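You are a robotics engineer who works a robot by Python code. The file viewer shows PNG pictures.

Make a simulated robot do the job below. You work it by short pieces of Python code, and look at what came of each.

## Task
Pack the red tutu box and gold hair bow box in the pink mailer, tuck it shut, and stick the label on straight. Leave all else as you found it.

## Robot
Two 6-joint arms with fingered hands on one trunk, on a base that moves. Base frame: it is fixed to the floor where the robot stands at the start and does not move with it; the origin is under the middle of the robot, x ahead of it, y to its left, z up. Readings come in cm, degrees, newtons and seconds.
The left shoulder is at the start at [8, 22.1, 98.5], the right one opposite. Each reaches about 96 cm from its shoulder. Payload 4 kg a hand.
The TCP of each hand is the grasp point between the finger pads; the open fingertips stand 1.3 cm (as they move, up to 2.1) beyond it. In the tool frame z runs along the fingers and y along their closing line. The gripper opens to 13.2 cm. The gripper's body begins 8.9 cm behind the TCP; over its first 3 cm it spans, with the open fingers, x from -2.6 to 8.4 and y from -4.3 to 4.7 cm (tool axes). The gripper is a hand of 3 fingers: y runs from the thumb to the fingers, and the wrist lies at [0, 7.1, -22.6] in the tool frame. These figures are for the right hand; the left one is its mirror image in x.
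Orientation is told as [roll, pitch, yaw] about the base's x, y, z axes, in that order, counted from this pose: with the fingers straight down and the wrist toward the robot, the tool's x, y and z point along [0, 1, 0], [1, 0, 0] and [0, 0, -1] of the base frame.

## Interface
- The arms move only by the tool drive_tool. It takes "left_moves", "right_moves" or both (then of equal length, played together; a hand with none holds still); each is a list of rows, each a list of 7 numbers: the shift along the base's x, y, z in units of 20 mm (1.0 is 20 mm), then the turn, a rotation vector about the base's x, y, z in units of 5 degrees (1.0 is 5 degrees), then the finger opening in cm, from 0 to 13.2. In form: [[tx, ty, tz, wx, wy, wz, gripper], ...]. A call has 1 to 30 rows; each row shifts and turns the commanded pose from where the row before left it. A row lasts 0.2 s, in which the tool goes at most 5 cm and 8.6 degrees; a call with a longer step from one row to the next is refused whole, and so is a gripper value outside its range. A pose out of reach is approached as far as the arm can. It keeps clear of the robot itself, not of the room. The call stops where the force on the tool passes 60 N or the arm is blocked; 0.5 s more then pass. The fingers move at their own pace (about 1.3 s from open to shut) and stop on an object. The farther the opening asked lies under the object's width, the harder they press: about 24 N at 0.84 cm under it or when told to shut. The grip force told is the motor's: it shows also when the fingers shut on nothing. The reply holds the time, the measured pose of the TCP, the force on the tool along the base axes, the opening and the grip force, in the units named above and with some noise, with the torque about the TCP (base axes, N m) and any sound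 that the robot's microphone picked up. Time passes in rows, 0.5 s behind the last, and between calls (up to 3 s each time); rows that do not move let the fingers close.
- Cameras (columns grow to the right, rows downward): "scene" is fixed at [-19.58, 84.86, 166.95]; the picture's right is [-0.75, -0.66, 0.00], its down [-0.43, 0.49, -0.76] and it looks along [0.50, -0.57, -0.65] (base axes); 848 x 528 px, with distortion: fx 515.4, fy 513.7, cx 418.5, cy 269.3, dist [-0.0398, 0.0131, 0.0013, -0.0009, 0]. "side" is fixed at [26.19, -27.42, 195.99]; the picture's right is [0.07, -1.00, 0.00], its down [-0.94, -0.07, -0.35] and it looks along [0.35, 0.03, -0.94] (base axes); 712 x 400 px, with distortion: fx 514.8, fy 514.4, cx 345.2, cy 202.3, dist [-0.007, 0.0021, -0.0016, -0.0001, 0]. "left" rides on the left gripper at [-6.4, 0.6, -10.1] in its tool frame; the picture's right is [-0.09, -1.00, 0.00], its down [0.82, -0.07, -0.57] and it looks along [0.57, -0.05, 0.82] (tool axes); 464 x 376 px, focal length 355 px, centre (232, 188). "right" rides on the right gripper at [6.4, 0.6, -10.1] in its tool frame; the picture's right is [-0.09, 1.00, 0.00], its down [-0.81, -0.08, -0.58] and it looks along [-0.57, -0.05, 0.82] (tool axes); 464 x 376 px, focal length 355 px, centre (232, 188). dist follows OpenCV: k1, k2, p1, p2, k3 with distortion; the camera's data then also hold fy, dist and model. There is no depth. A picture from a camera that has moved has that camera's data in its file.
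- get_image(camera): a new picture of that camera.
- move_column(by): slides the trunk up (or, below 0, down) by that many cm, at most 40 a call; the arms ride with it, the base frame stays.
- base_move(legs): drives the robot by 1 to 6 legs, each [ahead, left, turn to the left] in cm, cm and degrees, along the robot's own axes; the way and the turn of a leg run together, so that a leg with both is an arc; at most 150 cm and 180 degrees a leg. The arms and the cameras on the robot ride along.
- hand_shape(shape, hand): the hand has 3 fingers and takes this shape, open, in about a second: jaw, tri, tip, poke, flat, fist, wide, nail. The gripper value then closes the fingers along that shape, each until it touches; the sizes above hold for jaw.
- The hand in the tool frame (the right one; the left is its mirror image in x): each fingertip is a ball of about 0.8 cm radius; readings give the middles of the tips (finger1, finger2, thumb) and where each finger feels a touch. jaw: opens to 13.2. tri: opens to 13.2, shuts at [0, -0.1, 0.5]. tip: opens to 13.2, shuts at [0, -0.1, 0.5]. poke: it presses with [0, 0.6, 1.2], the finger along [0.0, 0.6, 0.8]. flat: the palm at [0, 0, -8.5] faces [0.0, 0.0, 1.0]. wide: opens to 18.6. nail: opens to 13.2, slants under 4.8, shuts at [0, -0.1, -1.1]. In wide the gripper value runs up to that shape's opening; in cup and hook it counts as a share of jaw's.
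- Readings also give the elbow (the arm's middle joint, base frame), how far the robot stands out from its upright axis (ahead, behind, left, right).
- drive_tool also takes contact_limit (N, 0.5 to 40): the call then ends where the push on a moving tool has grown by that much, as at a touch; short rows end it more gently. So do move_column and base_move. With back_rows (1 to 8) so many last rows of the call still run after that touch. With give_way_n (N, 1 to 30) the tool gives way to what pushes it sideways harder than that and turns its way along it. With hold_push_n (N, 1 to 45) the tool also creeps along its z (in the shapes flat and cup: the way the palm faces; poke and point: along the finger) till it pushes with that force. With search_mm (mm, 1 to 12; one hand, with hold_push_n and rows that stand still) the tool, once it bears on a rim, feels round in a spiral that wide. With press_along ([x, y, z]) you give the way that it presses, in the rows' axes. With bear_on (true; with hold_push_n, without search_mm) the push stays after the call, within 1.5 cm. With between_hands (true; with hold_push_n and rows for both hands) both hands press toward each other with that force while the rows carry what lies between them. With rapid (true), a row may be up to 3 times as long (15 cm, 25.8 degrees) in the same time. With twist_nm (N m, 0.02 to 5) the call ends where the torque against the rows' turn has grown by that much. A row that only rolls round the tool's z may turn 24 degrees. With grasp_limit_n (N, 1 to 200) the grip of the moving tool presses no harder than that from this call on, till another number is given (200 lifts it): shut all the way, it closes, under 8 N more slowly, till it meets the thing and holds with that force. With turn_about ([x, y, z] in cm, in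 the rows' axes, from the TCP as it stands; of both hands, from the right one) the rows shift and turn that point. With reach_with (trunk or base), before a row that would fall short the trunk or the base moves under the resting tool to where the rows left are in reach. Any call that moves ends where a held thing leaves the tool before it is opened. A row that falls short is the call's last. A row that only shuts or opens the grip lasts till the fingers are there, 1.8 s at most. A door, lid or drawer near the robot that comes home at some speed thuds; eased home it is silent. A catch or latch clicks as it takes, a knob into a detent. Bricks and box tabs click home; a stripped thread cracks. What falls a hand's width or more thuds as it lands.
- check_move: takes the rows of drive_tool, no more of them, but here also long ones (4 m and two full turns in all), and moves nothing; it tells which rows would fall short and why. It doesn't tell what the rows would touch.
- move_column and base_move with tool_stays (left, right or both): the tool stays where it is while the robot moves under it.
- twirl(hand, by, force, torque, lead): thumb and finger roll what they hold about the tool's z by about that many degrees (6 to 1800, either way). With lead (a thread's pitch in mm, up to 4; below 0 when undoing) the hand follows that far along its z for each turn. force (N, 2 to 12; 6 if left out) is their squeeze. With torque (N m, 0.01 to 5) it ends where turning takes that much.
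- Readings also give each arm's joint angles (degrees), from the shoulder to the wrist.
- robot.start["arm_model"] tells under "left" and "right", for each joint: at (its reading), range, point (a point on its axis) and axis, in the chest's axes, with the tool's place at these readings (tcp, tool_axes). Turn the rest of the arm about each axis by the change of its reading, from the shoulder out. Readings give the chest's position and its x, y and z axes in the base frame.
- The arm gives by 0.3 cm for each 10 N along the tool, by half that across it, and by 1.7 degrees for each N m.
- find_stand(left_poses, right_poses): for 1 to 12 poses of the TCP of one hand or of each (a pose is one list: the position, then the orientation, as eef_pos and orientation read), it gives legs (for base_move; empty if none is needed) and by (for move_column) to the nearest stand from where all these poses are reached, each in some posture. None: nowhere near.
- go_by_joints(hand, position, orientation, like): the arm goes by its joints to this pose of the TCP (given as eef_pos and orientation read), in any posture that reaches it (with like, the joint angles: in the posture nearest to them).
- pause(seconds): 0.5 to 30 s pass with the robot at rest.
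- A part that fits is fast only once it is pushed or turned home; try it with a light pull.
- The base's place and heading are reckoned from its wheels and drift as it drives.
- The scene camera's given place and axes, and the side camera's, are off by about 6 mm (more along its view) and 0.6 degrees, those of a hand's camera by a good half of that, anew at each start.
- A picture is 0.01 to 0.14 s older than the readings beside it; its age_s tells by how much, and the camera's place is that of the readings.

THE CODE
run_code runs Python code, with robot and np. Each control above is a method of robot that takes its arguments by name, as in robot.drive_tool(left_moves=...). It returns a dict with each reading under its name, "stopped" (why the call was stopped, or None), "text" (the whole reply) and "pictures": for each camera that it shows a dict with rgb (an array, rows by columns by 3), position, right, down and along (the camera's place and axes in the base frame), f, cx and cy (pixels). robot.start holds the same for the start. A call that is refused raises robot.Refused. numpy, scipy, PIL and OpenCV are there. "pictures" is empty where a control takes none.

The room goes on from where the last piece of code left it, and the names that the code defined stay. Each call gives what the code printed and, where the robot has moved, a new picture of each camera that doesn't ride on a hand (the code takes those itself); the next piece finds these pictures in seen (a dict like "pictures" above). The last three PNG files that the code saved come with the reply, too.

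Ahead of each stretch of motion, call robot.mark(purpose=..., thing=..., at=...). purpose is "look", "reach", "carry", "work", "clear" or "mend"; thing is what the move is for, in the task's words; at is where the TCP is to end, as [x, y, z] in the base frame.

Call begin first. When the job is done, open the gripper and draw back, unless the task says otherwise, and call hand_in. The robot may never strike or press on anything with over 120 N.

Request:
begin()

```text
The code runs in /workdir/runs/start0.
t: 0.0
left_eef_pos: [28.14, 42.86, 45.49]
left_orientation: [21.4, -19.5, -3.7]
left_wrist_force: [0.4, -0.2, 0.0]
left_wrist_torque: [0.01, -0.02, 0.01]
left_width: 13.19
left_gripper_force: 0.2
left_shape: jaw
left_fingertips: [[-1.18, 7.33, 0.5], [1.15, 7.45, 0.43], [0.04, -7.57, 0.39]]
left_joint angles: [33.2, -22.9, 0.0, 128.0, -28.3, -110.6, -34.9]
left_elbow: [-1.48, 15.9, 62.62]
right_eef_pos: [27.51, -20.16, 104.31]
right_orientation: [-0.1, 0.0, 0.0]
right_wrist_force: [0.2, 0.5, 0.5]
right_wrist_torque: [-0.01, -0.01, -0.03]
right_width: 13.18
right_gripper_force: 0.0
right_shape: jaw
right_fingertips: [[1.18, 7.45, 0.51], [-1.19, 7.38, 0.52], [-0.02, -7.53, 0.39]]
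right_joint angles: [-4.3, 77.9, 0.0, 127.2, -3.1, 115.0, 2.0]
right_elbow: [45.47, -19.15, 94.13]
trunk travel left (down, up): [-23.7, 60.3]
robot x, y, heading: [0.41, 0.02, -0.2]
stands out: [52.6, 29.0, 44.7, 29.8]
chest position: [0.12, 0.05, 98.48]
chest axes: [[1.0, 0.0, -0.0018], [0.0, 1.0, -0.0002], [0.0018, 0.0002, 1.0]]
at 0 s; pictures: scene, side
```

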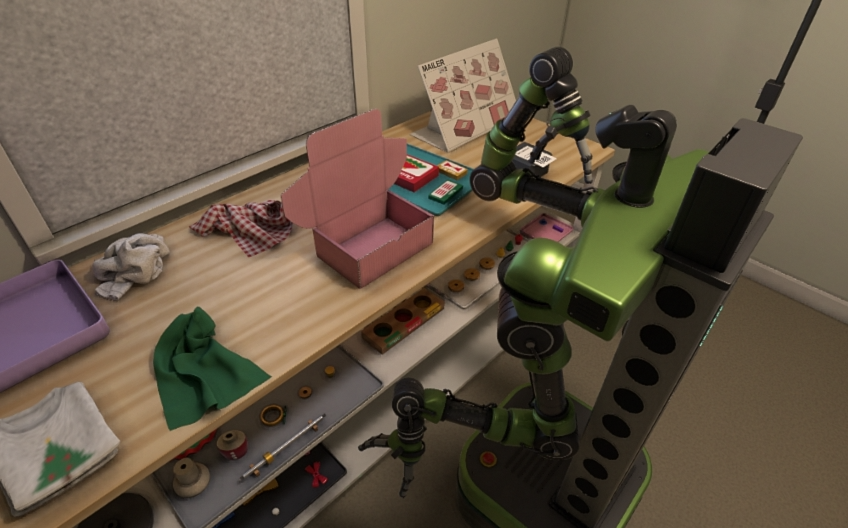

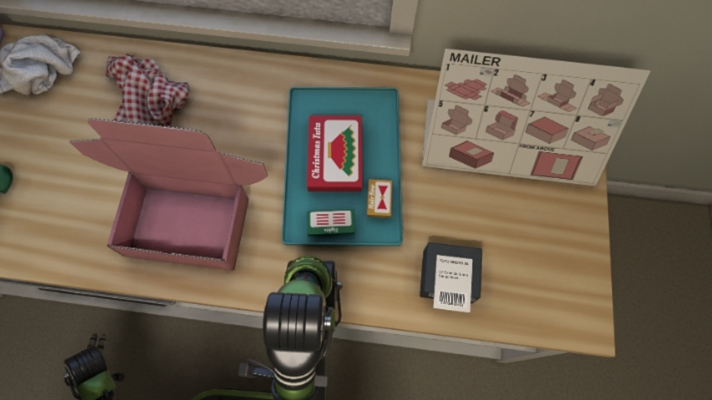

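```python
import json, cv2
from PIL import Image
print(robot.start.keys())
for k,v in robot.start.items():
    if k not in ('pictures','text'): print(k, v)
for k,v in robot.start['pictures'].items():
    print(k, {a:b for a,b in v.items() if a!='rgb'})
def crop(img, box, s, name):
    im=Image.fromarray(img).crop(box)
    im=im.resize((int(im.width*s),int(im.height*s)),Image.LANCZOS); im.save(name)
sc=robot.start['pictures']['scene']['rgb']; sd=robot.start['pictures']['side']['rgb']
crop(sd,(410,35,660,200),5,'a.png')
crop(sc,(400,30,580,200),6,'b.png')
crop(sc,(270,95,480,300),5,'c.png')
```

```text
dict_keys(['stopped', 'text', 't', 'left_eef_pos', 'left_orientation', 'left_wrist_force', 'left_wrist_torque', 'left_width', 'left_gripper_force', 'left_shape', 'left_fingertips', 'left_joint angles', 'left_elbow', 'right_eef_pos', 'right_orientation', 'right_wrist_force', 'right_wrist_torque', 'right_width', 'right_gripper_force', 'right_shape', 'right_fingertips', 'right_joint angles', 'right_elbow', 'trunk travel left (down, up)', 'robot x, y, heading', 'stands out', 'chest position', 'chest axes', 'pictures', 'arm_model'])
stopped None
t 0.0
left_eef_pos [28.14, 42.86, 45.49]
left_orientation [21.4, -19.5, -3.7]
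left_wrist_force [0.4, -0.2, 0.0]
left_wrist_torque [0.01, -0.02, 0.01]
left_width 13.19
left_gripper_force 0.2
left_shape jaw
left_fingertips [[-1.18, 7.33, 0.5], [1.15, 7.45, 0.43], [0.04, -7.57, 0.39]]
left_joint angles [33.2, -22.9, 0.0, 128.0, -28.3, -110.6, -34.9]
left_elbow [-1.48, 15.9, 62.62]
right_eef_pos [27.51, -20.16, 104.31]
right_orientation [-0.1, 0.0, 0.0]
right_wrist_force [0.2, 0.5, 0.5]
right_wrist_torque [-0.01, -0.01, -0.03]
right_width 13.18
right_gripper_force 0.0
right_shape jaw
right_fingertips [[1.18, 7.45, 0.51], [-1.19, 7.38, 0.52], [-0.02, -7.53, 0.39]]
right_joint angles [-4.3, 77.9, 0.0, 127.2, -3.1, 115.0, 2.0]
right_elbow [45.47, -19.15, 94.13]
trunk travel left (down, up) [-23.7, 60.3]
robot x, y, heading [0.41, 0.02, -0.2]
stands out [52.6, 29.0, 44.7, 29.8]
chest position [0.12, 0.05, 98.48]
chest axes [[1.0, 0.0, -0.0018], [0.0, 1.0, -0.0002], [0.0018, 0.0002, 1.0]]
arm_model {'left': {'at': [33.18, -22.94, 0.0, 127.98, -28.28, -110.57, -34.86], 'range': [[-107.0, 107.0], [-66.0, 124.0], [0.0, 0.0], [2.0, 147.0], [-164.0, 164.0], [-115.0, 115.0], [-172.0, 172.0]], 'point': [[7.8, 22.06, 10.39], [7.82, 22.06, 0.03], [4.17, 19.67, -10.34], [-1.42, 15.98, -36.0], [8.25, 22.31, -36.8], [27.04, 34.6, -30.73], [24.61, 36.72, -36.95]], 'axis': [[-0.0018, -0.0002, 1.0], [0.5473, -0.837, 0.0008], [0.0, 0.0, 0.0], [0.5473, -0.837, 0.0008], [-0.8078, -0.5285, -0.261], [0.5856, -0.6697, -0.4567], [0.3462, -0.3028, 0.888]], 'slides': [False, False, False, False, False, False, False], 'tcp': [27.99, 42.79, -52.89], 'tool_axes': [[-0.0617, 0.9371, 0.3436], [0.9396, -0.0616, 0.3366], [0.3365, 0.3436, -0.8767]]}, 'right': {'at': [-4.32, 77.89, 0.0, 127.18, -3.06, 115.02, 2.02], 'range': [[-107.0, 107.0], [-66.0, 124.0], [0.0, 0.0], [2.0, 147.0], [-164.0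, 164.0], [-115.0, 115.0], [-172.0, 172.0]], 'point': [[7.8, -22.1, 10.38], [7.82, -22.1, 0.02], [18.8, -21.27, -2.32], [45.18, -19.28, -4.06], [43.97, -19.37, 7.45], [34.1, -20.12, 28.5], [29.62, -20.12, 23.13]], 'axis': [[0.0018, 0.0002, -1.0], [0.0753, -0.9972, -0.0001], [0.0, 0.0, 0.0], [0.0753, -0.9972, -0.0001], [-0.4242, -0.0321, 0.905], [0.0271, -0.9994, -0.0227], [-0.6408, 0.0001, -0.7677]], 'slides': [False, False, False, False, False, False, False], 'tcp': [27.09, -20.11, 5.92], 'tool_axes': [[0.0, 1.0, 0.0002], [1.0, 0.0, 0.0026], [0.0026, 0.0002, -1.0]]}}
scene {'position': array([-19.58,  84.86, 166.95]), 'right': array([-0.7504, -0.661 ,  0.    ]), 'down': array([-0.4311,  0.4895, -0.758 ]), 'along': array([ 0.501 , -0.5688, -0.6522]), 'f': 515.4, 'cx': 418.5, 'cy': 269.3, 'fy': 513.7, 'dist': array([-0.0398,  0.0131,  0.0013, -0.0009,  0.    ]), 'model': 'radial', 'age_s': 0.081}
right {'position': array([ 28.08, -13.59, 114.49]), 'right': array([ 9.956e-01, -9.410e-02, -4.000e-04]), 'down': array([-0.0769, -0.8154,  0.5738]), 'along': array([-0.0543, -0.5712, -0.819 ]), 'f': 355.0, 'cx': 232.0, 'cy': 188.0, 'age_s': 0.082}
left {'position': array([25.94, 33.19, 52.38]), 'right': array([-0.9311, -0.0256, -0.3638]), 'down': array([-0.3125,  0.5702,  0.7597]), 'along': array([ 0.188 ,  0.8211, -0.539 ]), 'f': 355.0, 'cx': 232.0, 'cy': 188.0, 'age_s': 0.064}
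side {'position': array([ 26.19, -27.42, 195.99]), 'right': array([ 0.0723, -0.9974,  0.    ]), 'down': array([-0.9353, -0.0678, -0.3473]), 'along': array([ 0.3464,  0.0251, -0.9377]), 'f': 514.8, 'cx': 345.2, 'cy': 202.3, 'fy': 514.4, 'dist': array([-0.007 ,  0.0021, -0.0016, -0.0001,  0.    ]), 'model': 'radial', 'age_s': 0.066}
at 0 s; pictures: a.png, b.png, c.png
```

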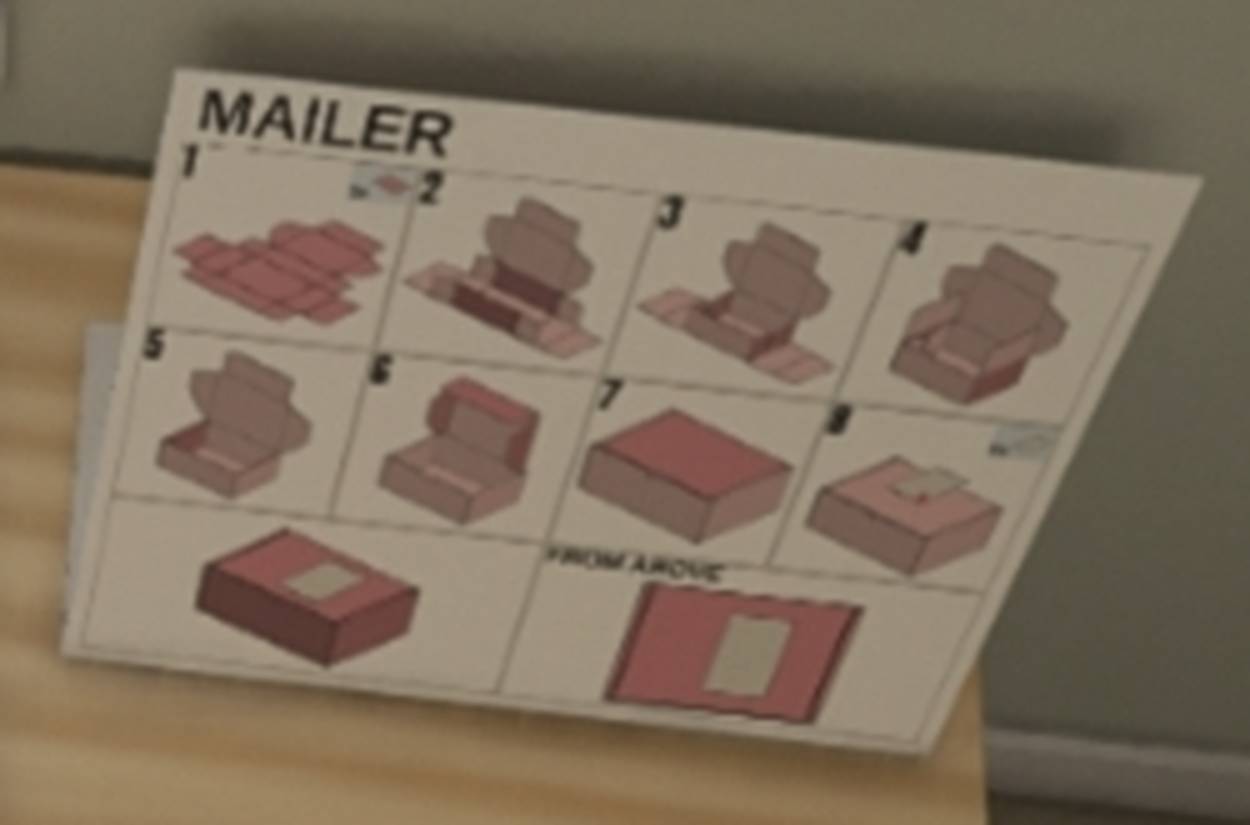

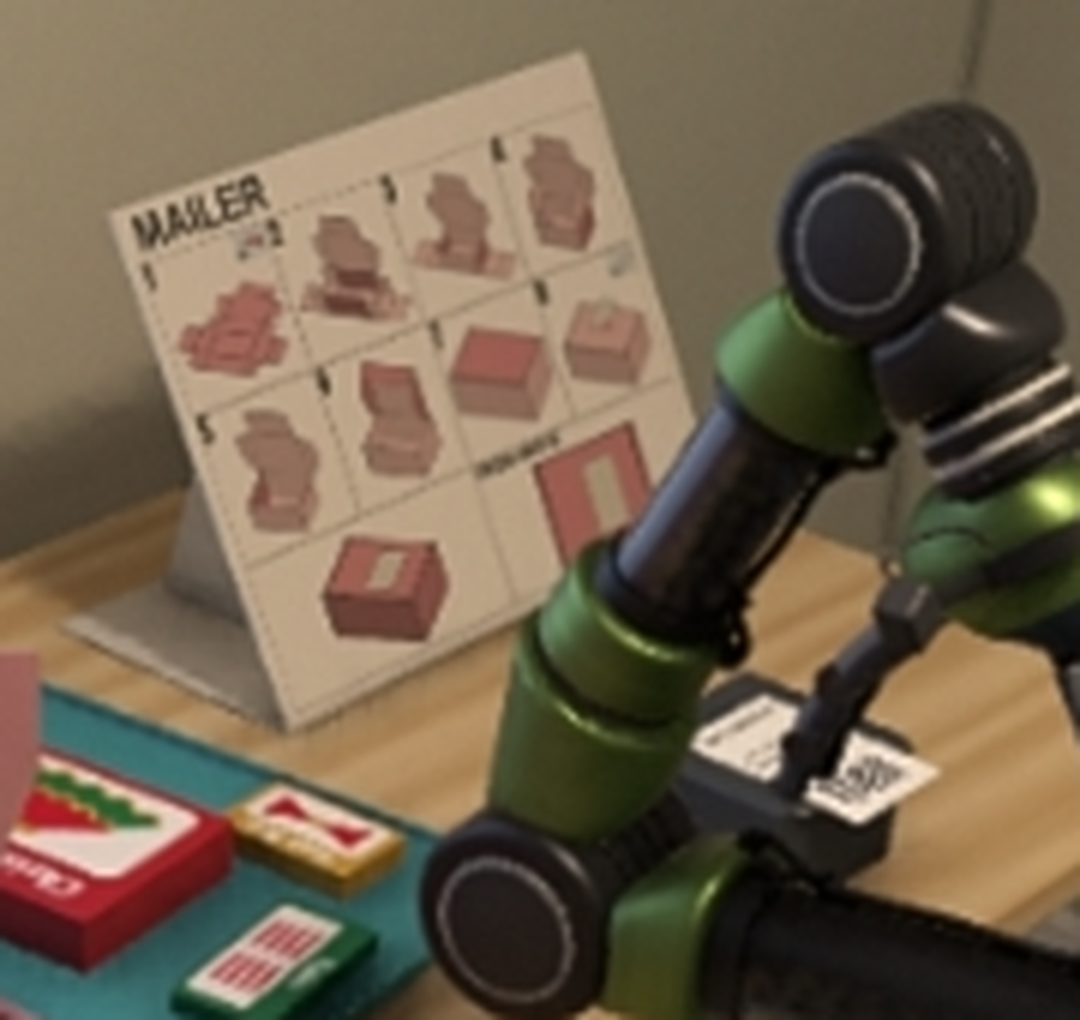

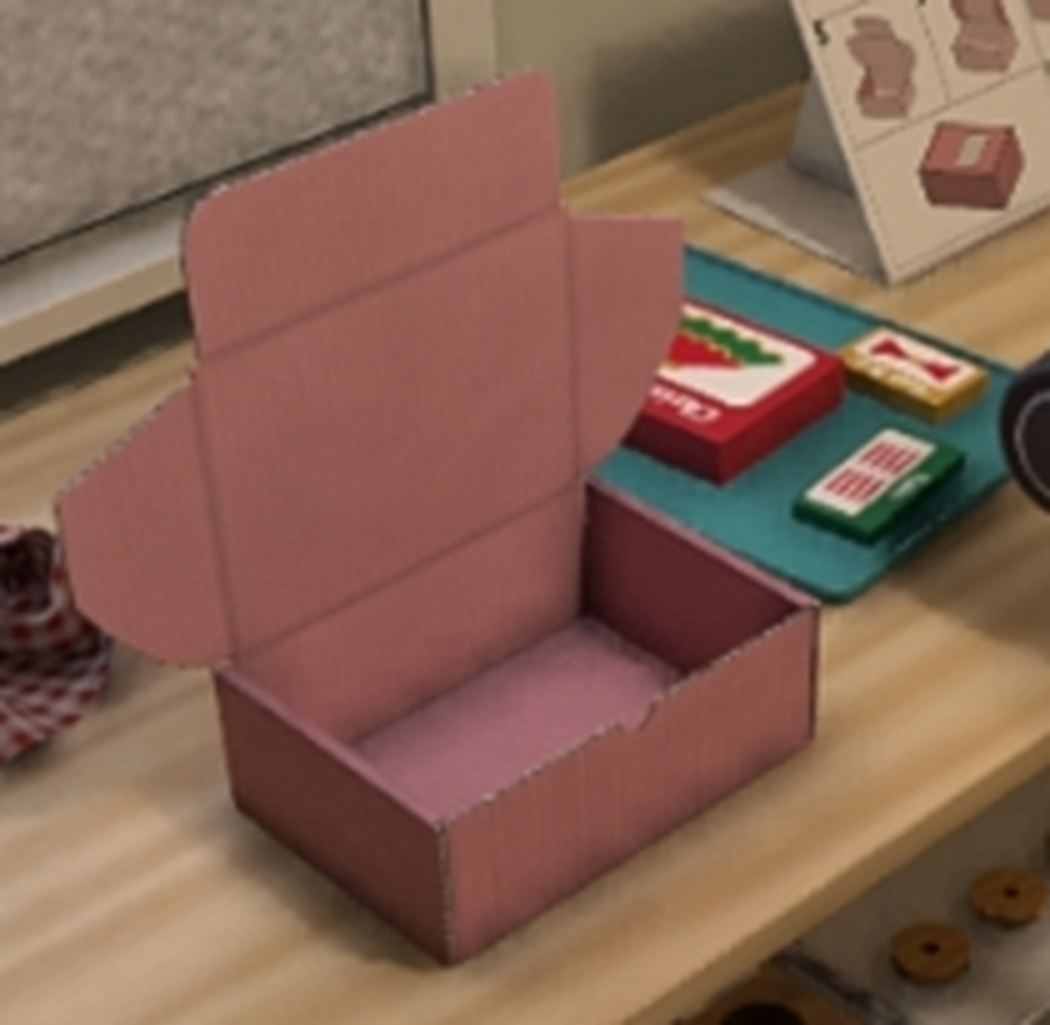

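```python
def grab(cam,n=6):
    ims=[];p=None
    for i in range(n):
        r=robot.get_image(camera=cam)
        p=r['pictures'][cam] if 'pictures' in r else r
        ims.append(p['rgb'].astype(float))
    p=dict(p); p['rgb']=np.clip(np.mean(ims,0),0,255).round().astype(np.uint8)
    return p
S0=grab('scene',8); D0=grab('side',8)
from PIL import ImageDraw
def cropg(img, box, s, name, step=10, pts=None, gamma=1.0, grid=True):
    a=(255*(img/255.)**gamma).astype(np.uint8)
    im=Image.fromarray(a).crop(box)
    im=im.resize((int(im.width*s),int(im.height*s)),Image.BICUBIC)
    d=ImageDraw.Draw(im)
    if grid:
        for u in range((box[0]//step+1)*step,box[2],step):
            x=(u-box[0]+0.5)*s; d.line([(x,0),(x,8)],fill=(255,255,0)); d.text((x+2,8),str(u),fill=(255,255,0))
        for v in range((box[1]//step+1)*step,box[3],step):
            y=(v-box[1]+0.5)*s; d.line([(0,y),(8,y)],fill=(255,255,0)); d.text((10,y-5),str(v),fill=(255,255,0))
    if pts is not None:
        for p in pts:
            x=(p[0]-box[0]+0.5)*s;y=(p[1]-box[1]+0.5)*s
            d.ellipse([x-2,y-2,x+2,y+2],outline=(0,255,255))
    im.save(name)
cropg(D0['rgb'],(60,105,280,285),5,'a.png',gamma=0.8)
cropg(D0['rgb'],(275,80,495,325),5,'b.png',gamma=0.8)
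cropg(S0['rgb'],(275,100,475,300),6,'c.png',gamma=0.8)
```

```text
at 0 s; pictures: a.png, b.png, c.png
```

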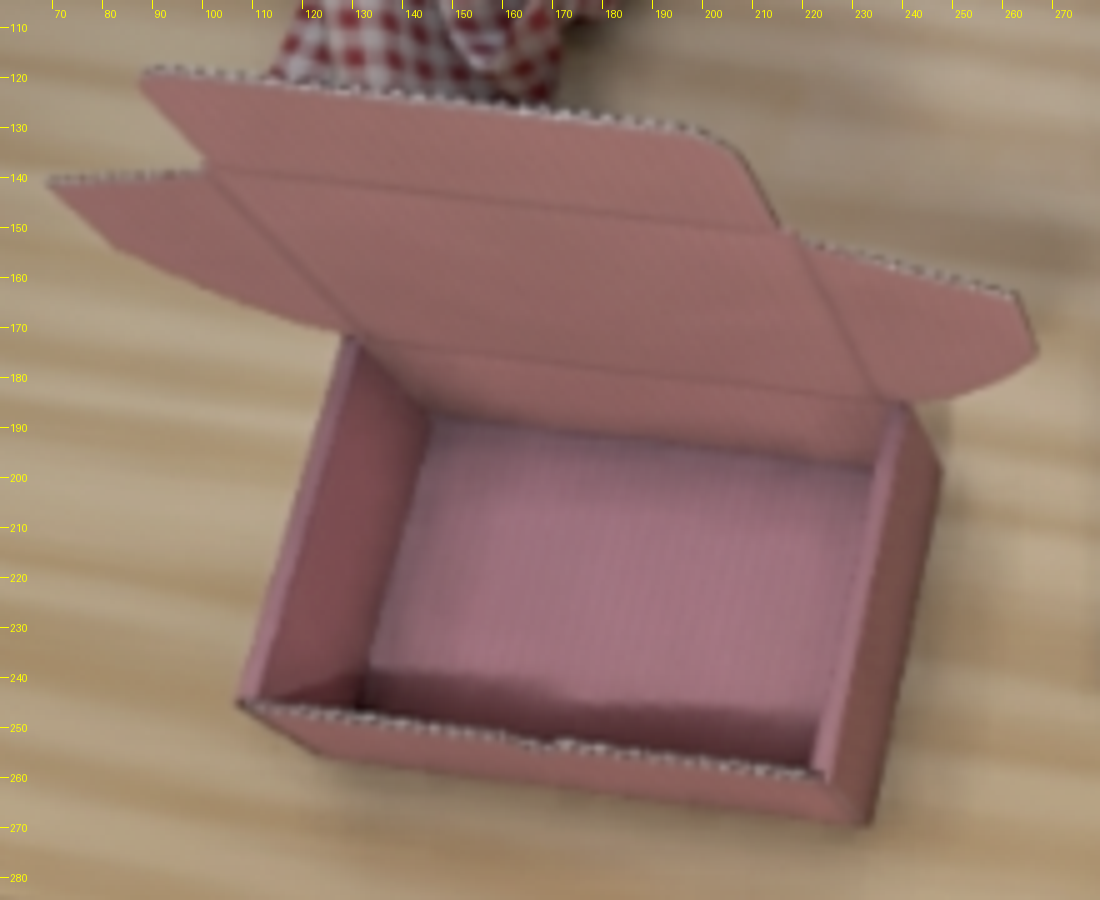

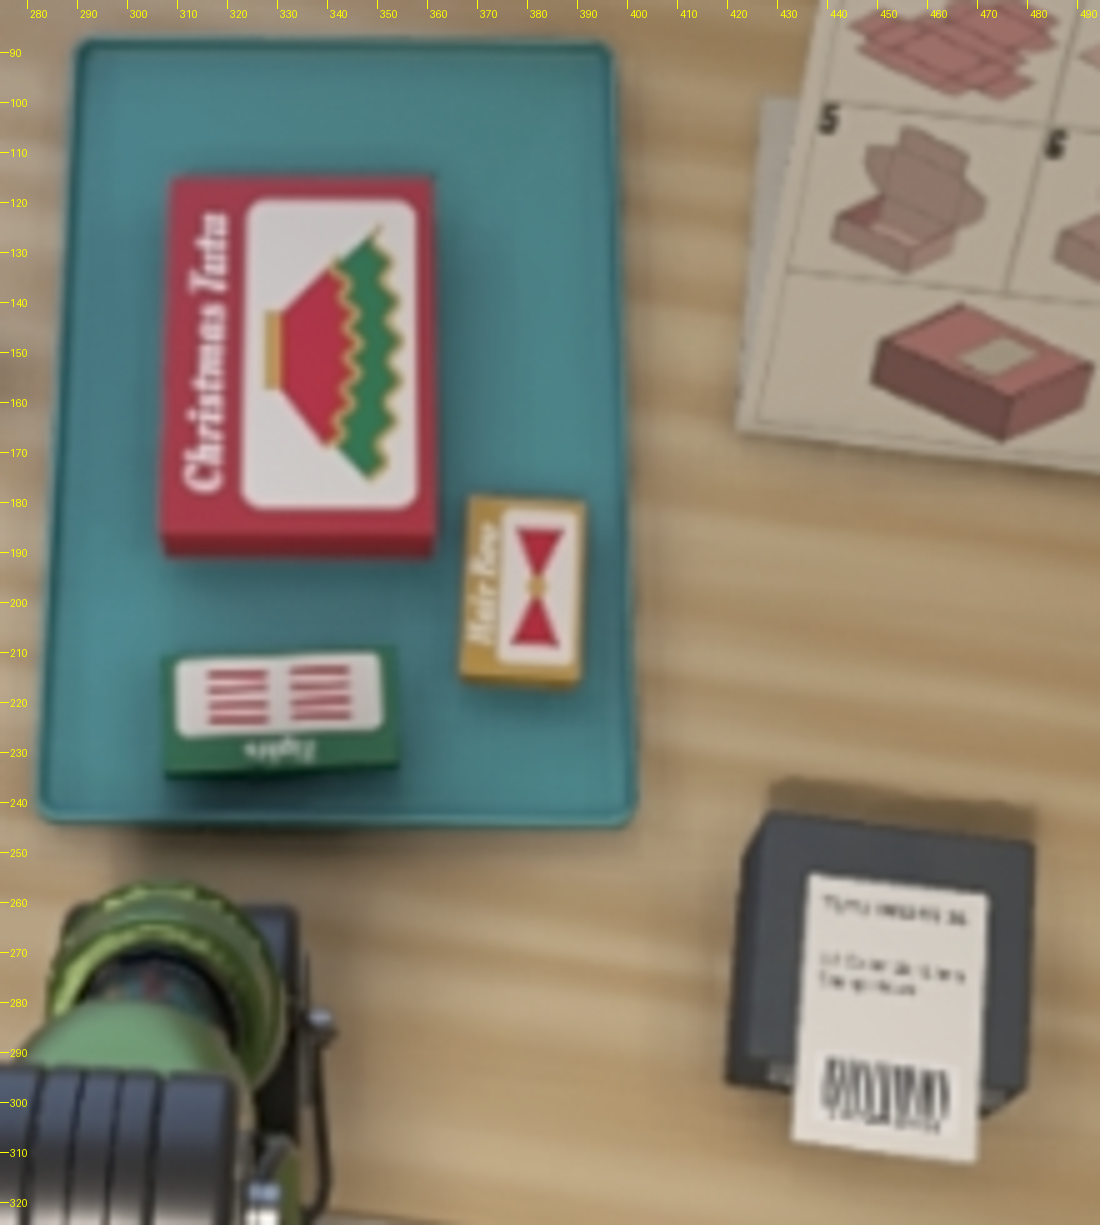

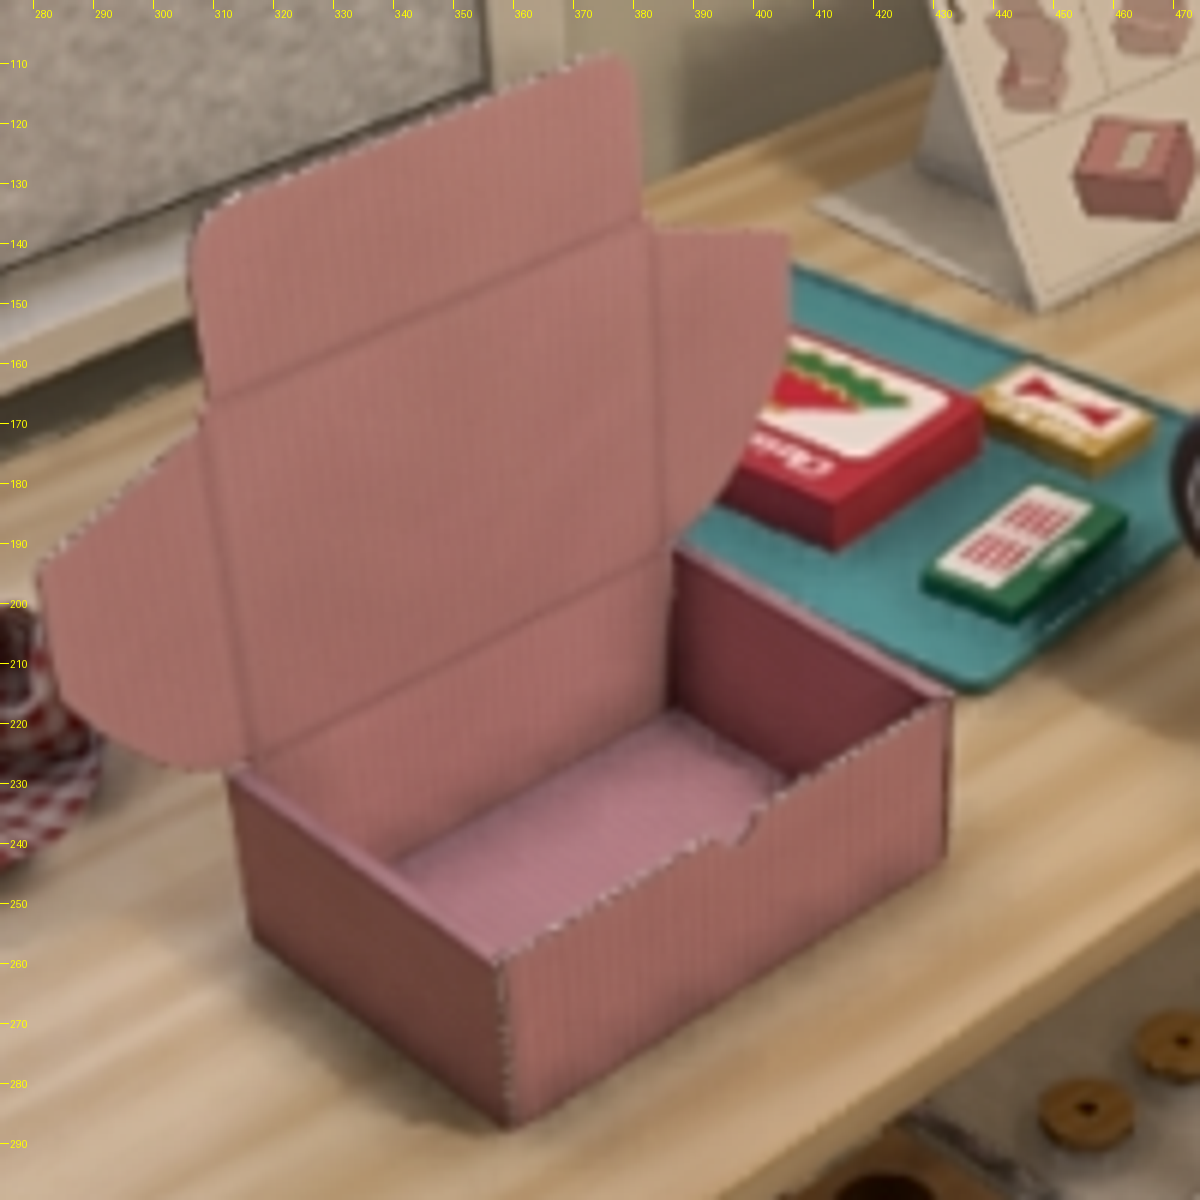

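```python
def Kd(c):
    K=np.array([[c['f'],0,c['cx']],[0,c.get('fy',c['f']),c['cy']],[0,0,1.]])
    return K, np.array(c.get('dist',np.zeros(5)),float)
def Rc(c): return np.array([c['right'],c['down'],c['along']],float)
def ray(c,uv):
    K,d=Kd(c)
    p=cv2.undistortPoints(np.array([[uv]],float),K,d)[0,0]
    v=Rc(c).T@np.array([p[0],p[1],1]); return np.array(c['position'],float), v/np.linalg.norm(v)
def proj(c,P):
    K,d=Kd(c); P=np.atleast_2d(np.array(P,float))
    Q=(P-c['position'])@Rc(c).T
    return cv2.projectPoints(Q,np.zeros(3),np.zeros(3),K,d)[0][:,0]
def tri(*obs):
    A=np.zeros((3,3));b=np.zeros(3);rs=[]
    for c,uv in obs:
        o,v=ray(c,uv);M=np.eye(3)-np.outer(v,v);A+=M;b+=M@o;rs.append((o,M))
    P=np.linalg.solve(A,b)
    return P,[np.linalg.norm(M@(P-o)) for o,M in rs]
def onz(c,uv,z):
    o,v=ray(c,uv); return o+v*(z-o[2])/v[2]
np.set_printoptions(precision=2,suppress=True,linewidth=160)
def A_(x,y): return (60+x/5-.5,105+y/5-.5)
def B_(x,y): return (275+x/5-.5,80+y/5-.5)
def C_(x,y): return (275+x/6-.5,100+y/6-.5)
prs={
'FL top':(A_(237,704),C_(497,966)),
'FR top':(A_(830,778),C_(953,696)),
'BL top':(A_(343,336),C_(228,776)),
'BR top':(A_(908,403),C_(684,543)),
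'FL bot':(A_(322,757),C_(510,1132)),
'FR bot':(A_(872,827),C_(947,855)),
'lid TL':(A_(205,166),C_(207,408)),
'lid TR':(A_(790,233),C_(648,218)),
'Lflap tip':(A_(47,183),C_(38,573)),
'Rflap tip':(A_(1017,294),C_(790,233)),
'Lflap tip2':(A_(113,247),C_(62,700)),
'Rflap tip2':(A_(1039,352),C_(788,330)),
'tuck L':(A_(143,72),C_(205,212)),
'tuck R':(A_(715,135),C_(622,52)),
'red near-left top':(B_(161,535),C_(835,505)),
'red near-right top':(B_(436,536),C_(983,408)),
'red near-left bot':(B_(165,558),C_(835,550)),
'gold nl top':(B_(460,675),C_(1096,460)),
'gold nr top':(B_(581,680),C_(1155,420)),
'gold fl top':(B_(469,494),C_(977,396)),
'gold fr top':(B_(587,499),C_(1033,358)),
'card':(B_(737,432),C_(1040,310)),
'tray nl':(B_(42,820),C_(975,692)),
}
for k,(a,b) in prs.items():
    P,e=tri((D0,a),(S0,b)); print(k,P,np.round(e,2))
R0=grab('right',3);L0=grab('left',3)
Image.fromarray(np.hstack([L0['rgb'],R0['rgb']])).save('a.png')
cropg(S0['rgb'],(490,120,590,200),10,'b.png',gamma=0.6)
cropg(D0['rgb'],(400,225,500,325),10,'c.png',gamma=0.6)
```

```text
FL top [51.81 25.2  90.49] [0.07 0.07]
FR top [50.43 -0.46 90.5 ] [0.01 0.01]
BL top [68.89 24.28 90.82] [0.12 0.12]
BR top [67.43 -1.39 90.8 ] [0.01 0.01]
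FL bot [51.87 25.22 81.63] [0.18 0.18]
FR bot [50.41 -0.42 81.78] [0.12 0.12]
lid TL [ 68.61  22.79 107.7 ] [0.04 0.04]
lid TR [ 67.44  -0.08 107.57] [0.01 0.01]
Lflap tip [ 69.22  31.07 103.94] [0.06 0.06]
Rflap tip [ 67.03  -8.34 104.  ] [0.12 0.12]
Lflap tip2 [69.16 31.18 98.19] [0.06 0.06]
Rflap tip2 [66.98 -8.39 99.02] [0.16 0.16]
tuck L [ 68.5   21.56 115.39] [0.1 0.1]
tuck R [ 67.51   0.82 115.21] [0.03 0.03]
red near-left top [ 70.41 -15.23  85.3 ] [0.08 0.08]
red near-right top [ 71.34 -27.97  85.11] [0.06 0.06]
red near-left bot [ 70.37 -15.22  82.65] [0.13 0.13]
gold nl top [ 64.99 -29.54  83.77] [0.02 0.02]
gold nr top [ 65.25 -35.09  83.66] [0.05 0.05]
gold fl top [ 73.46 -29.54  84.55] [0.3 0.3]
gold fr top [ 73.83 -35.02  84.39] [0.13 0.13]
card [ 78.76 -42.13  82.7 ] [0.06 0.06]
tray nl [ 57.33 -10.78  82.12] [0.18 0.18]
at 0 s; pictures: a.png, b.png, c.png
```

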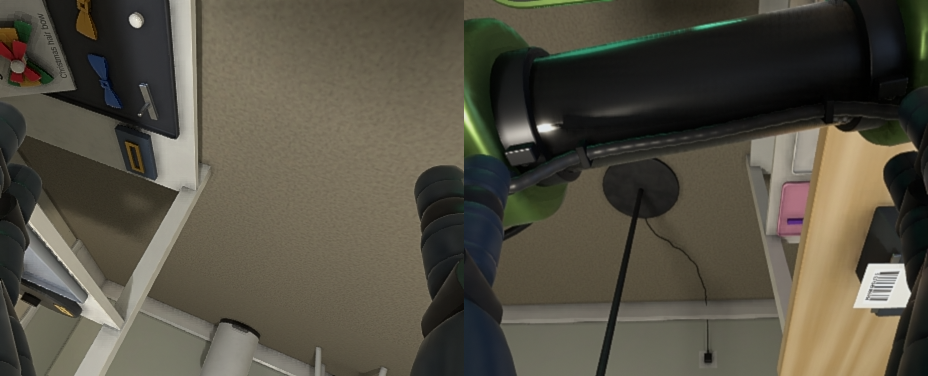

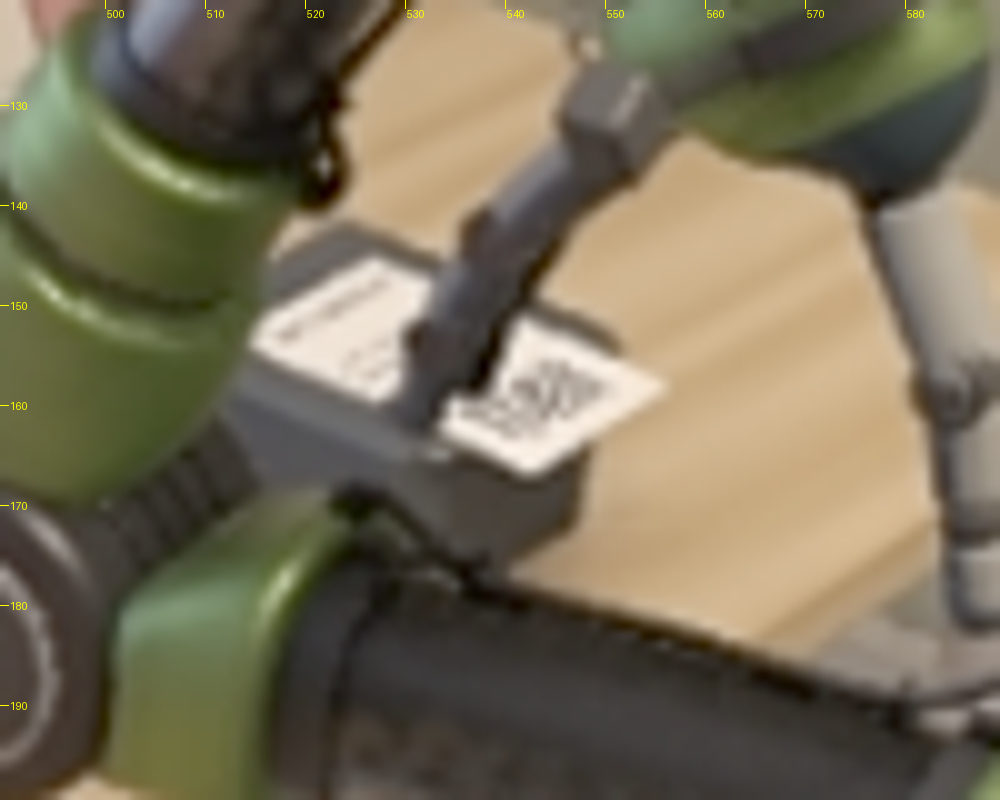

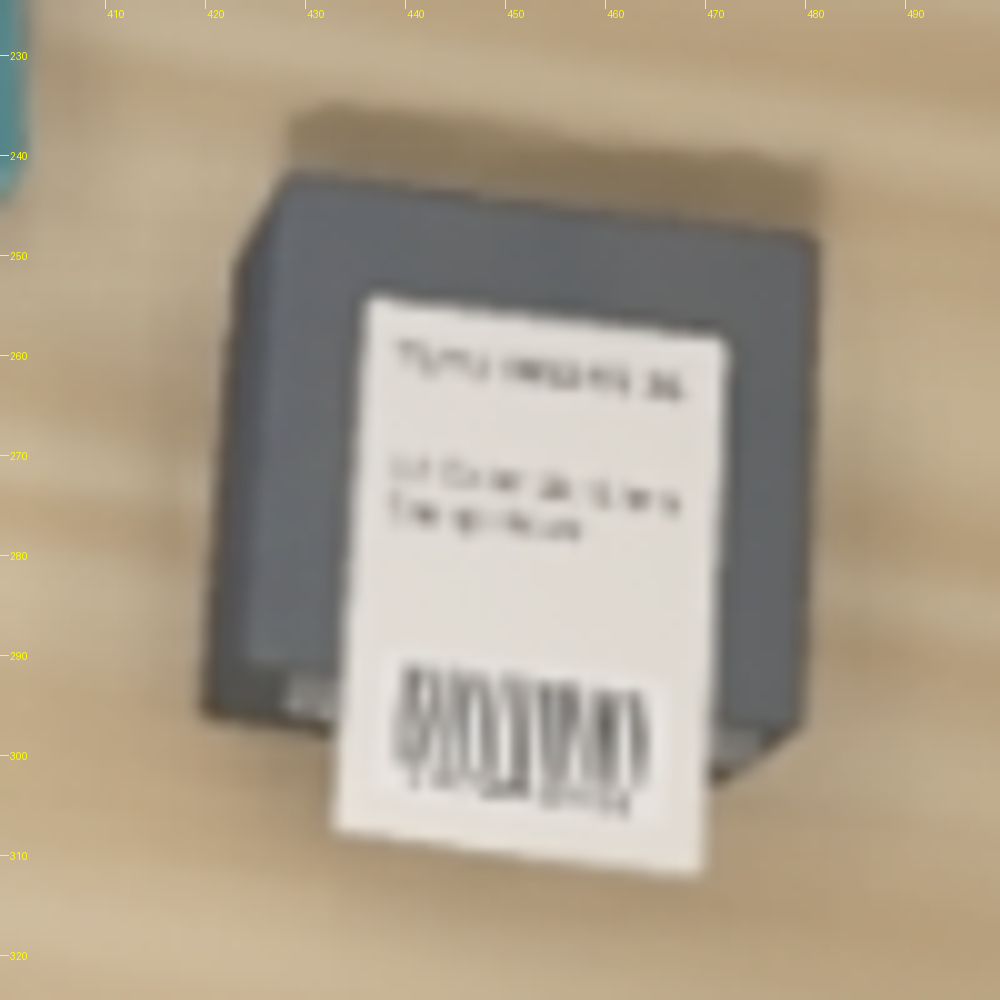

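```python
def B2(x,y): return (490+x/10-.5,120+y/10-.5)
def C2(x,y): return (400+x/10-.5,225+y/10-.5)
for k,(a,b) in {'lab FL':(C2(367,296),B2(248,345)),'lab FR':(C2(728,340),B2(380,255)),'lab NL':(C2(332,830),B2(535,476)),'lab NR':(C2(703,878),B2(668,385)),
 'disp FR':(C2(820,236),B2(350,222)),'disp NR':(C2(805,722),B2(620,340)),'disp NL':(C2(245,660),B2(420,450))}.items():
    P,e=tri((D0,a),(S0,b)); print(k,P,np.round(e,2))
for uv in [(0,281),(200,306),(400,331),(614,356)]: print('edge',onz(D0,uv,81.7))
for uv in [(75,527),(300,370),(500,235)]: print('edge s',onz(S0,uv,81.7))
# flap outlines on lid plane
O=np.array([68.1,11.4,90.8]); yaw=np.radians(-3.1)
U=np.array([np.cos(yaw),np.sin(yaw),0]);V=np.array([-np.sin(yaw),np.cos(yaw),0]);W=np.array([0,0,1.])
def onplane(c,uv,p0,n):
    o,v=ray(c,uv); return o+v*((p0-o)@n)/(v@n)
for xy in [(207,408),(200,430),(38,573),(62,700),(110,738),(160,768),(200,772),(245,762),(648,218),(655,232),(790,233),(788,330),(765,420),(725,495),(690,530),(668,545),(188,260),(205,212),(590,55),(636,75)]:
    P=onplane(S0,C_(*xy),O,U)-O; print(xy, 'v %.2f s %.2f'%(P@V,P@W))
cropg(S0['rgb'],(340,360,500,510),7,'a.png',gamma=0.55)
cropg(S0['rgb'],(500,35,640,195),7,'b.png',gamma=0.6)
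cropg(D0['rgb'],(0,260,400,400),3,'c.png',gamma=0.6,step=20)
```

```text
lab FL [ 54.94 -44.95  89.09] [0.38 0.38]
lab FR [ 54.62 -52.49  89.39] [0.19 0.19]
lab NL [ 43.82 -44.32  88.76] [0.14 0.14]
lab NR [ 43.46 -51.89  88.91] [0.03 0.03]
disp FR [ 57.12 -54.62  88.94] [0.26 0.26]
disp NR [ 46.7  -54.24  88.46] [0.26 0.26]
disp NL [ 46.99 -42.43  89.3 ] [0.28 0.28]
edge [43.89 51.62 81.7 ]
edge [41.72  5.82 81.7 ]
edge [ 39.54 -38.37  81.7 ]
edge [ 37.52 -84.22  81.7 ]
edge s [45.26 95.52 81.7 ]
edge s [43.13 50.77 81.7 ]
edge s [ 38.67 -15.24  81.7 ]
(207, 408) v 11.36 s 16.86
(200, 430) v 11.82 s 16.09
(38, 573) v 19.78 s 13.24
(62, 700) v 19.85 s 7.45
(110, 738) v 18.12 s 4.75
(160, 768) v 16.15 s 2.24
(200, 772) v 14.35 s 1.10
(245, 762) v 12.16 s 0.48
(648, 218) v -11.55 s 16.74
(655, 232) v -11.90 s 15.96
(790, 233) v -19.91 s 13.08
(788, 330) v -19.68 s 8.34
(765, 420) v -18.10 s 4.31
(725, 495) v -15.44 s 1.44
(690, 530) v -13.18 s 0.55
(668, 545) v -11.79 s 0.36
(188, 260) v 11.20 s 23.04
(205, 212) v 10.16 s 24.61
(590, 55) v -8.87 s 24.82
(636, 75) v -11.27 s 23.22
at 0 s; pictures: a.png, b.png, c.png
```

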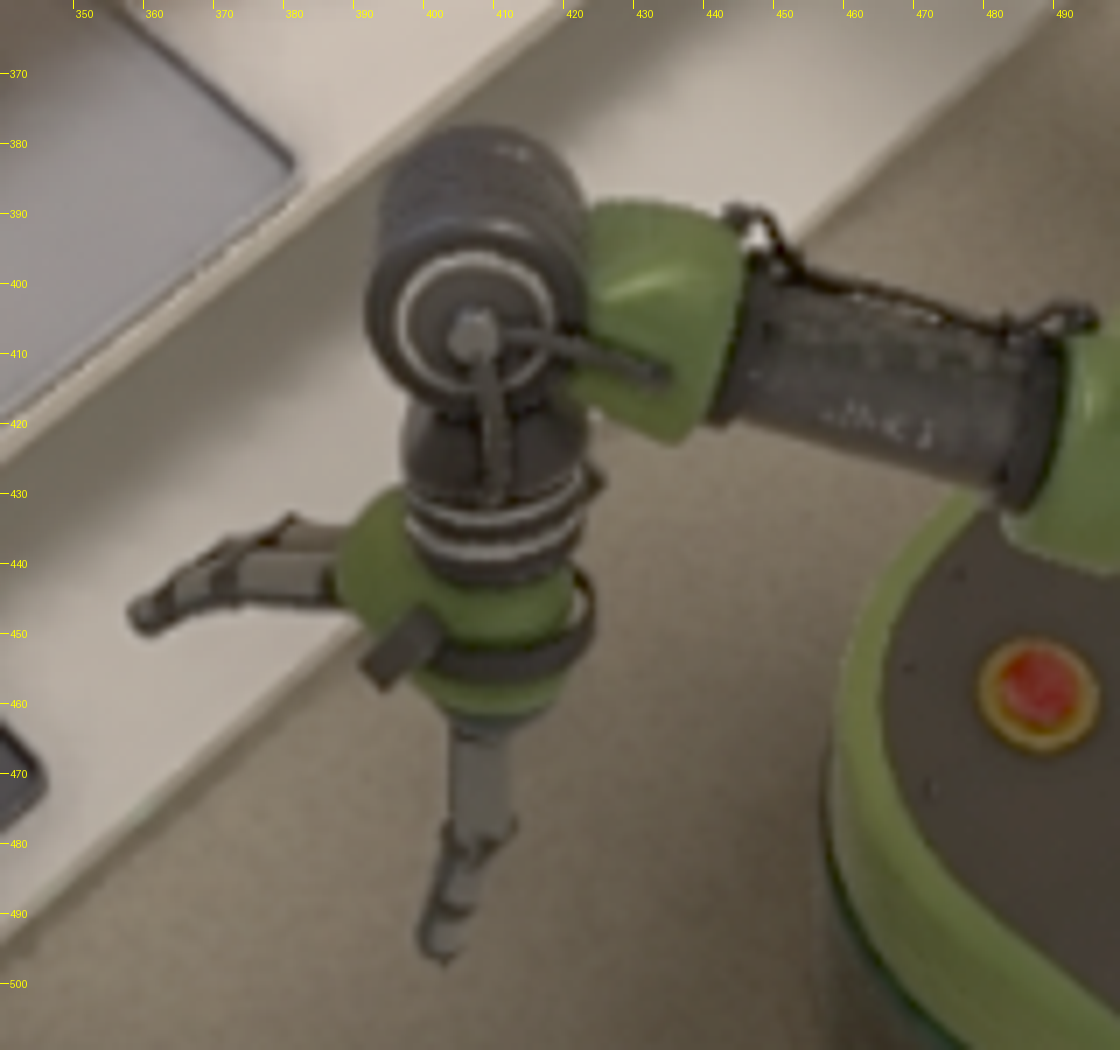

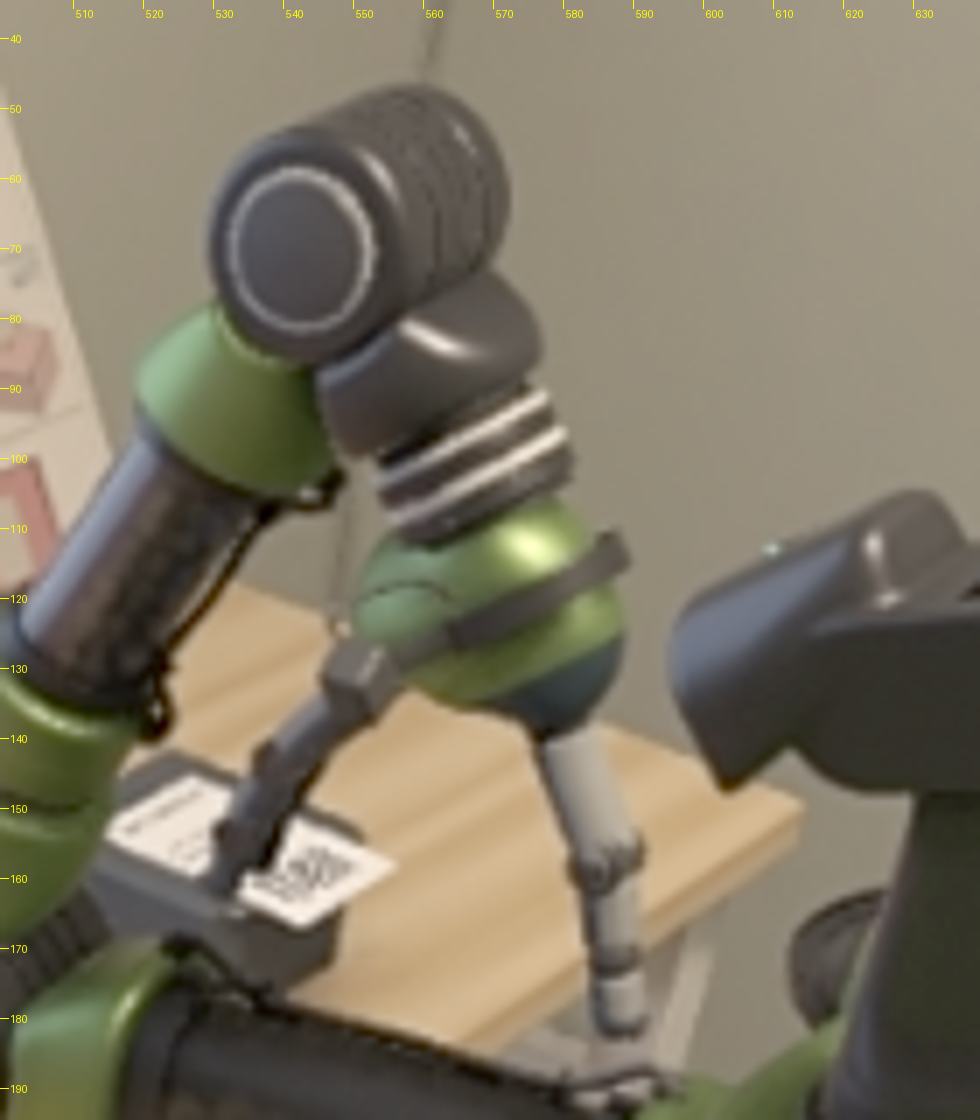

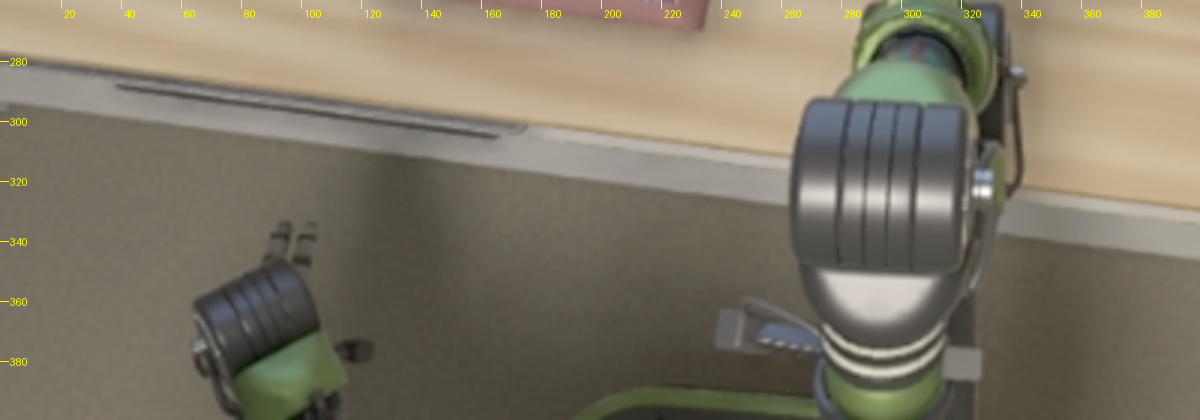

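```python
from scipy.spatial.transform import Rotation as Rot
from scipy.optimize import least_squares
AM=robot.start['arm_model']
R0t=np.array([[0,1,0],[1,0,0],[0,0,-1.]]).T
def ori2R(o): return Rot.from_euler('xyz',o,degrees=True).as_matrix()@R0t
def R2ori(R): return Rot.from_matrix(R@R0t.T).as_euler('xyz',degrees=True)
print(ori2R(robot.start['left_orientation']).T, AM['left']['tool_axes'])
def rv(ax,deg):
    ax=np.array(ax,float); ax=ax/np.linalg.norm(ax); t=np.radians(deg)
    K=np.array([[0,-ax[2],ax[1]],[ax[2],0,-ax[0]],[-ax[1],ax[0],0]])
    return np.eye(3)+np.sin(t)*K+(1-np.cos(t))*K@K
JI=[0,1,3,4,5,6]
def fk(h,q,chest):
    m=AM[h];R=np.eye(3);t=np.zeros(3);pts=[]
    for j,qq in zip(JI,q):
        p=np.array(m['point'][j]);pts.append(R@p+t+chest)
        Rj=rv(m['axis'][j],qq-m['at'][j]); t=t+R@(p-Rj@p); R=R@Rj
    return R@np.array(m['tcp'])+t+chest, R@np.array(m['tool_axes']).T, np.array(pts)
def lims(h): r=np.array(AM[h]['range'])[JI]; return r[:,0],r[:,1]
def ik1(h,P,R,chest,q0):
    lo,hi=lims(h)
    def f(q):
        p,r,_=fk(h,q,chest); return np.r_[p-P,20*Rot.from_matrix(r@R.T).as_rotvec()]
    s=least_squares(f,np.clip(q0,lo+.01,hi-.01),bounds=(lo,hi),max_nfev=60); return s.x,np.linalg.norm(s.fun)
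def ikall(h,P,R,chest):
    out=[];sg=1 if h=='left' else -1
    for q5 in (-120,-40,40,120):
        for q6 in (-60,60):
          for q7 in (-110,0,110):
            q,e=ik1(h,np.array(P,float),R,chest,[0,30,70,q5,q6,q7])
            if e<0.2 and not any(np.abs(q-o).max()<3 for o in out): out.append(q)
    return out
def frame(z,y):
    z=np.array(z,float);z/=np.linalg.norm(z);y=np.array(y,float);y=y-z*(y@z);y/=np.linalg.norm(y)
    return np.array([np.cross(y,z),y,z]).T
for xy in [(171,177),(434,177),(161,535),(436,536)]: print('red',onz(D0,B_(*xy),85.2))
for xy in [(469,494),(587,499),(460,675),(581,680)]: print('gold',onz(D0,B_(*xy),83.9))
for xy in [(163,657),(396,645),(165,772),(399,763)]: print('green',onz(D0,B_(*xy),83.9))
import time;t=time.time()
for cz in (125,135,145):
    ch=np.array([0.12,0.05,cz])
    for nm,P,R in [('red y+',(79,-21,84),frame((0,0,-1),(0,1,0))),('red y+ t15',(79,-21,84),frame((.26,0,-1),(0,1,0))),('red y-',(79,-21,84),frame((0,0,-1),(0,-1,0))),('place',(59.6,12,84),frame((0,0,-1),(-1,0,0)))]:
        print(cz,nm,[np.round(q) for q in ikall('right',P,R,ch)])
print(time.time()-t)
```

```text
[[-0.06  0.94  0.34]
 [ 0.94 -0.06  0.33]
 [ 0.33  0.34 -0.88]] [[-0.0617, 0.9371, 0.3436], [0.9396, -0.0616, 0.3366], [0.3365, 0.3436, -0.8767]]
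red [ 89.24 -13.89  85.2 ]
red [ 90.17 -26.74  85.2 ]
red [ 70.37 -15.26  85.2 ]
red [ 71.25 -27.99  85.2 ]
gold [ 74.03 -29.43  83.9 ]
gold [ 74.17 -35.    83.9 ]
gold [ 64.96 -29.53  83.9 ]
gold [ 65.12 -35.09  83.9 ]
green [ 64.85 -15.8   83.9 ]
green [ 66.21 -26.49  83.9 ]
green [ 59.34 -16.43  83.9 ]
green [ 60.53 -27.01  83.9 ]
125 red y+ []
125 red y+ t15 [array([ -7.,  51.,  48., -41., -90., -81.]), array([ -7.,  51.,  48., 139.,  90.,  99.])]
125 red y- []
125 place [array([ -37.,   33.,   82.,  -23.,  -82., -146.]), array([-37.,  33.,  82., 157.,  82.,  34.])]
135 red y+ []
135 red y+ t15 [array([ -7.,  59.,  15., -44., -72., -64.]), array([ -7.,  62.,   9., 135.,  70., 118.]), array([ -7.,  59.,  15., 136.,  72., 116.])]
135 red y- []
135 place [array([ -37.,   29.,   71.,  -25.,  -68., -140.]), array([-37.,  29.,  71., 155.,  68.,  40.])]
145 red y+ []
145 red y+ t15 []
145 red y- []
145 place [array([ -37.,   31.,   51.,  -29.,  -52., -131.]), array([-37.,  31.,  51., 151.,  52.,  49.])]
31.721521615982056
at 0 s; pictures: none, as the robot has not moved
```

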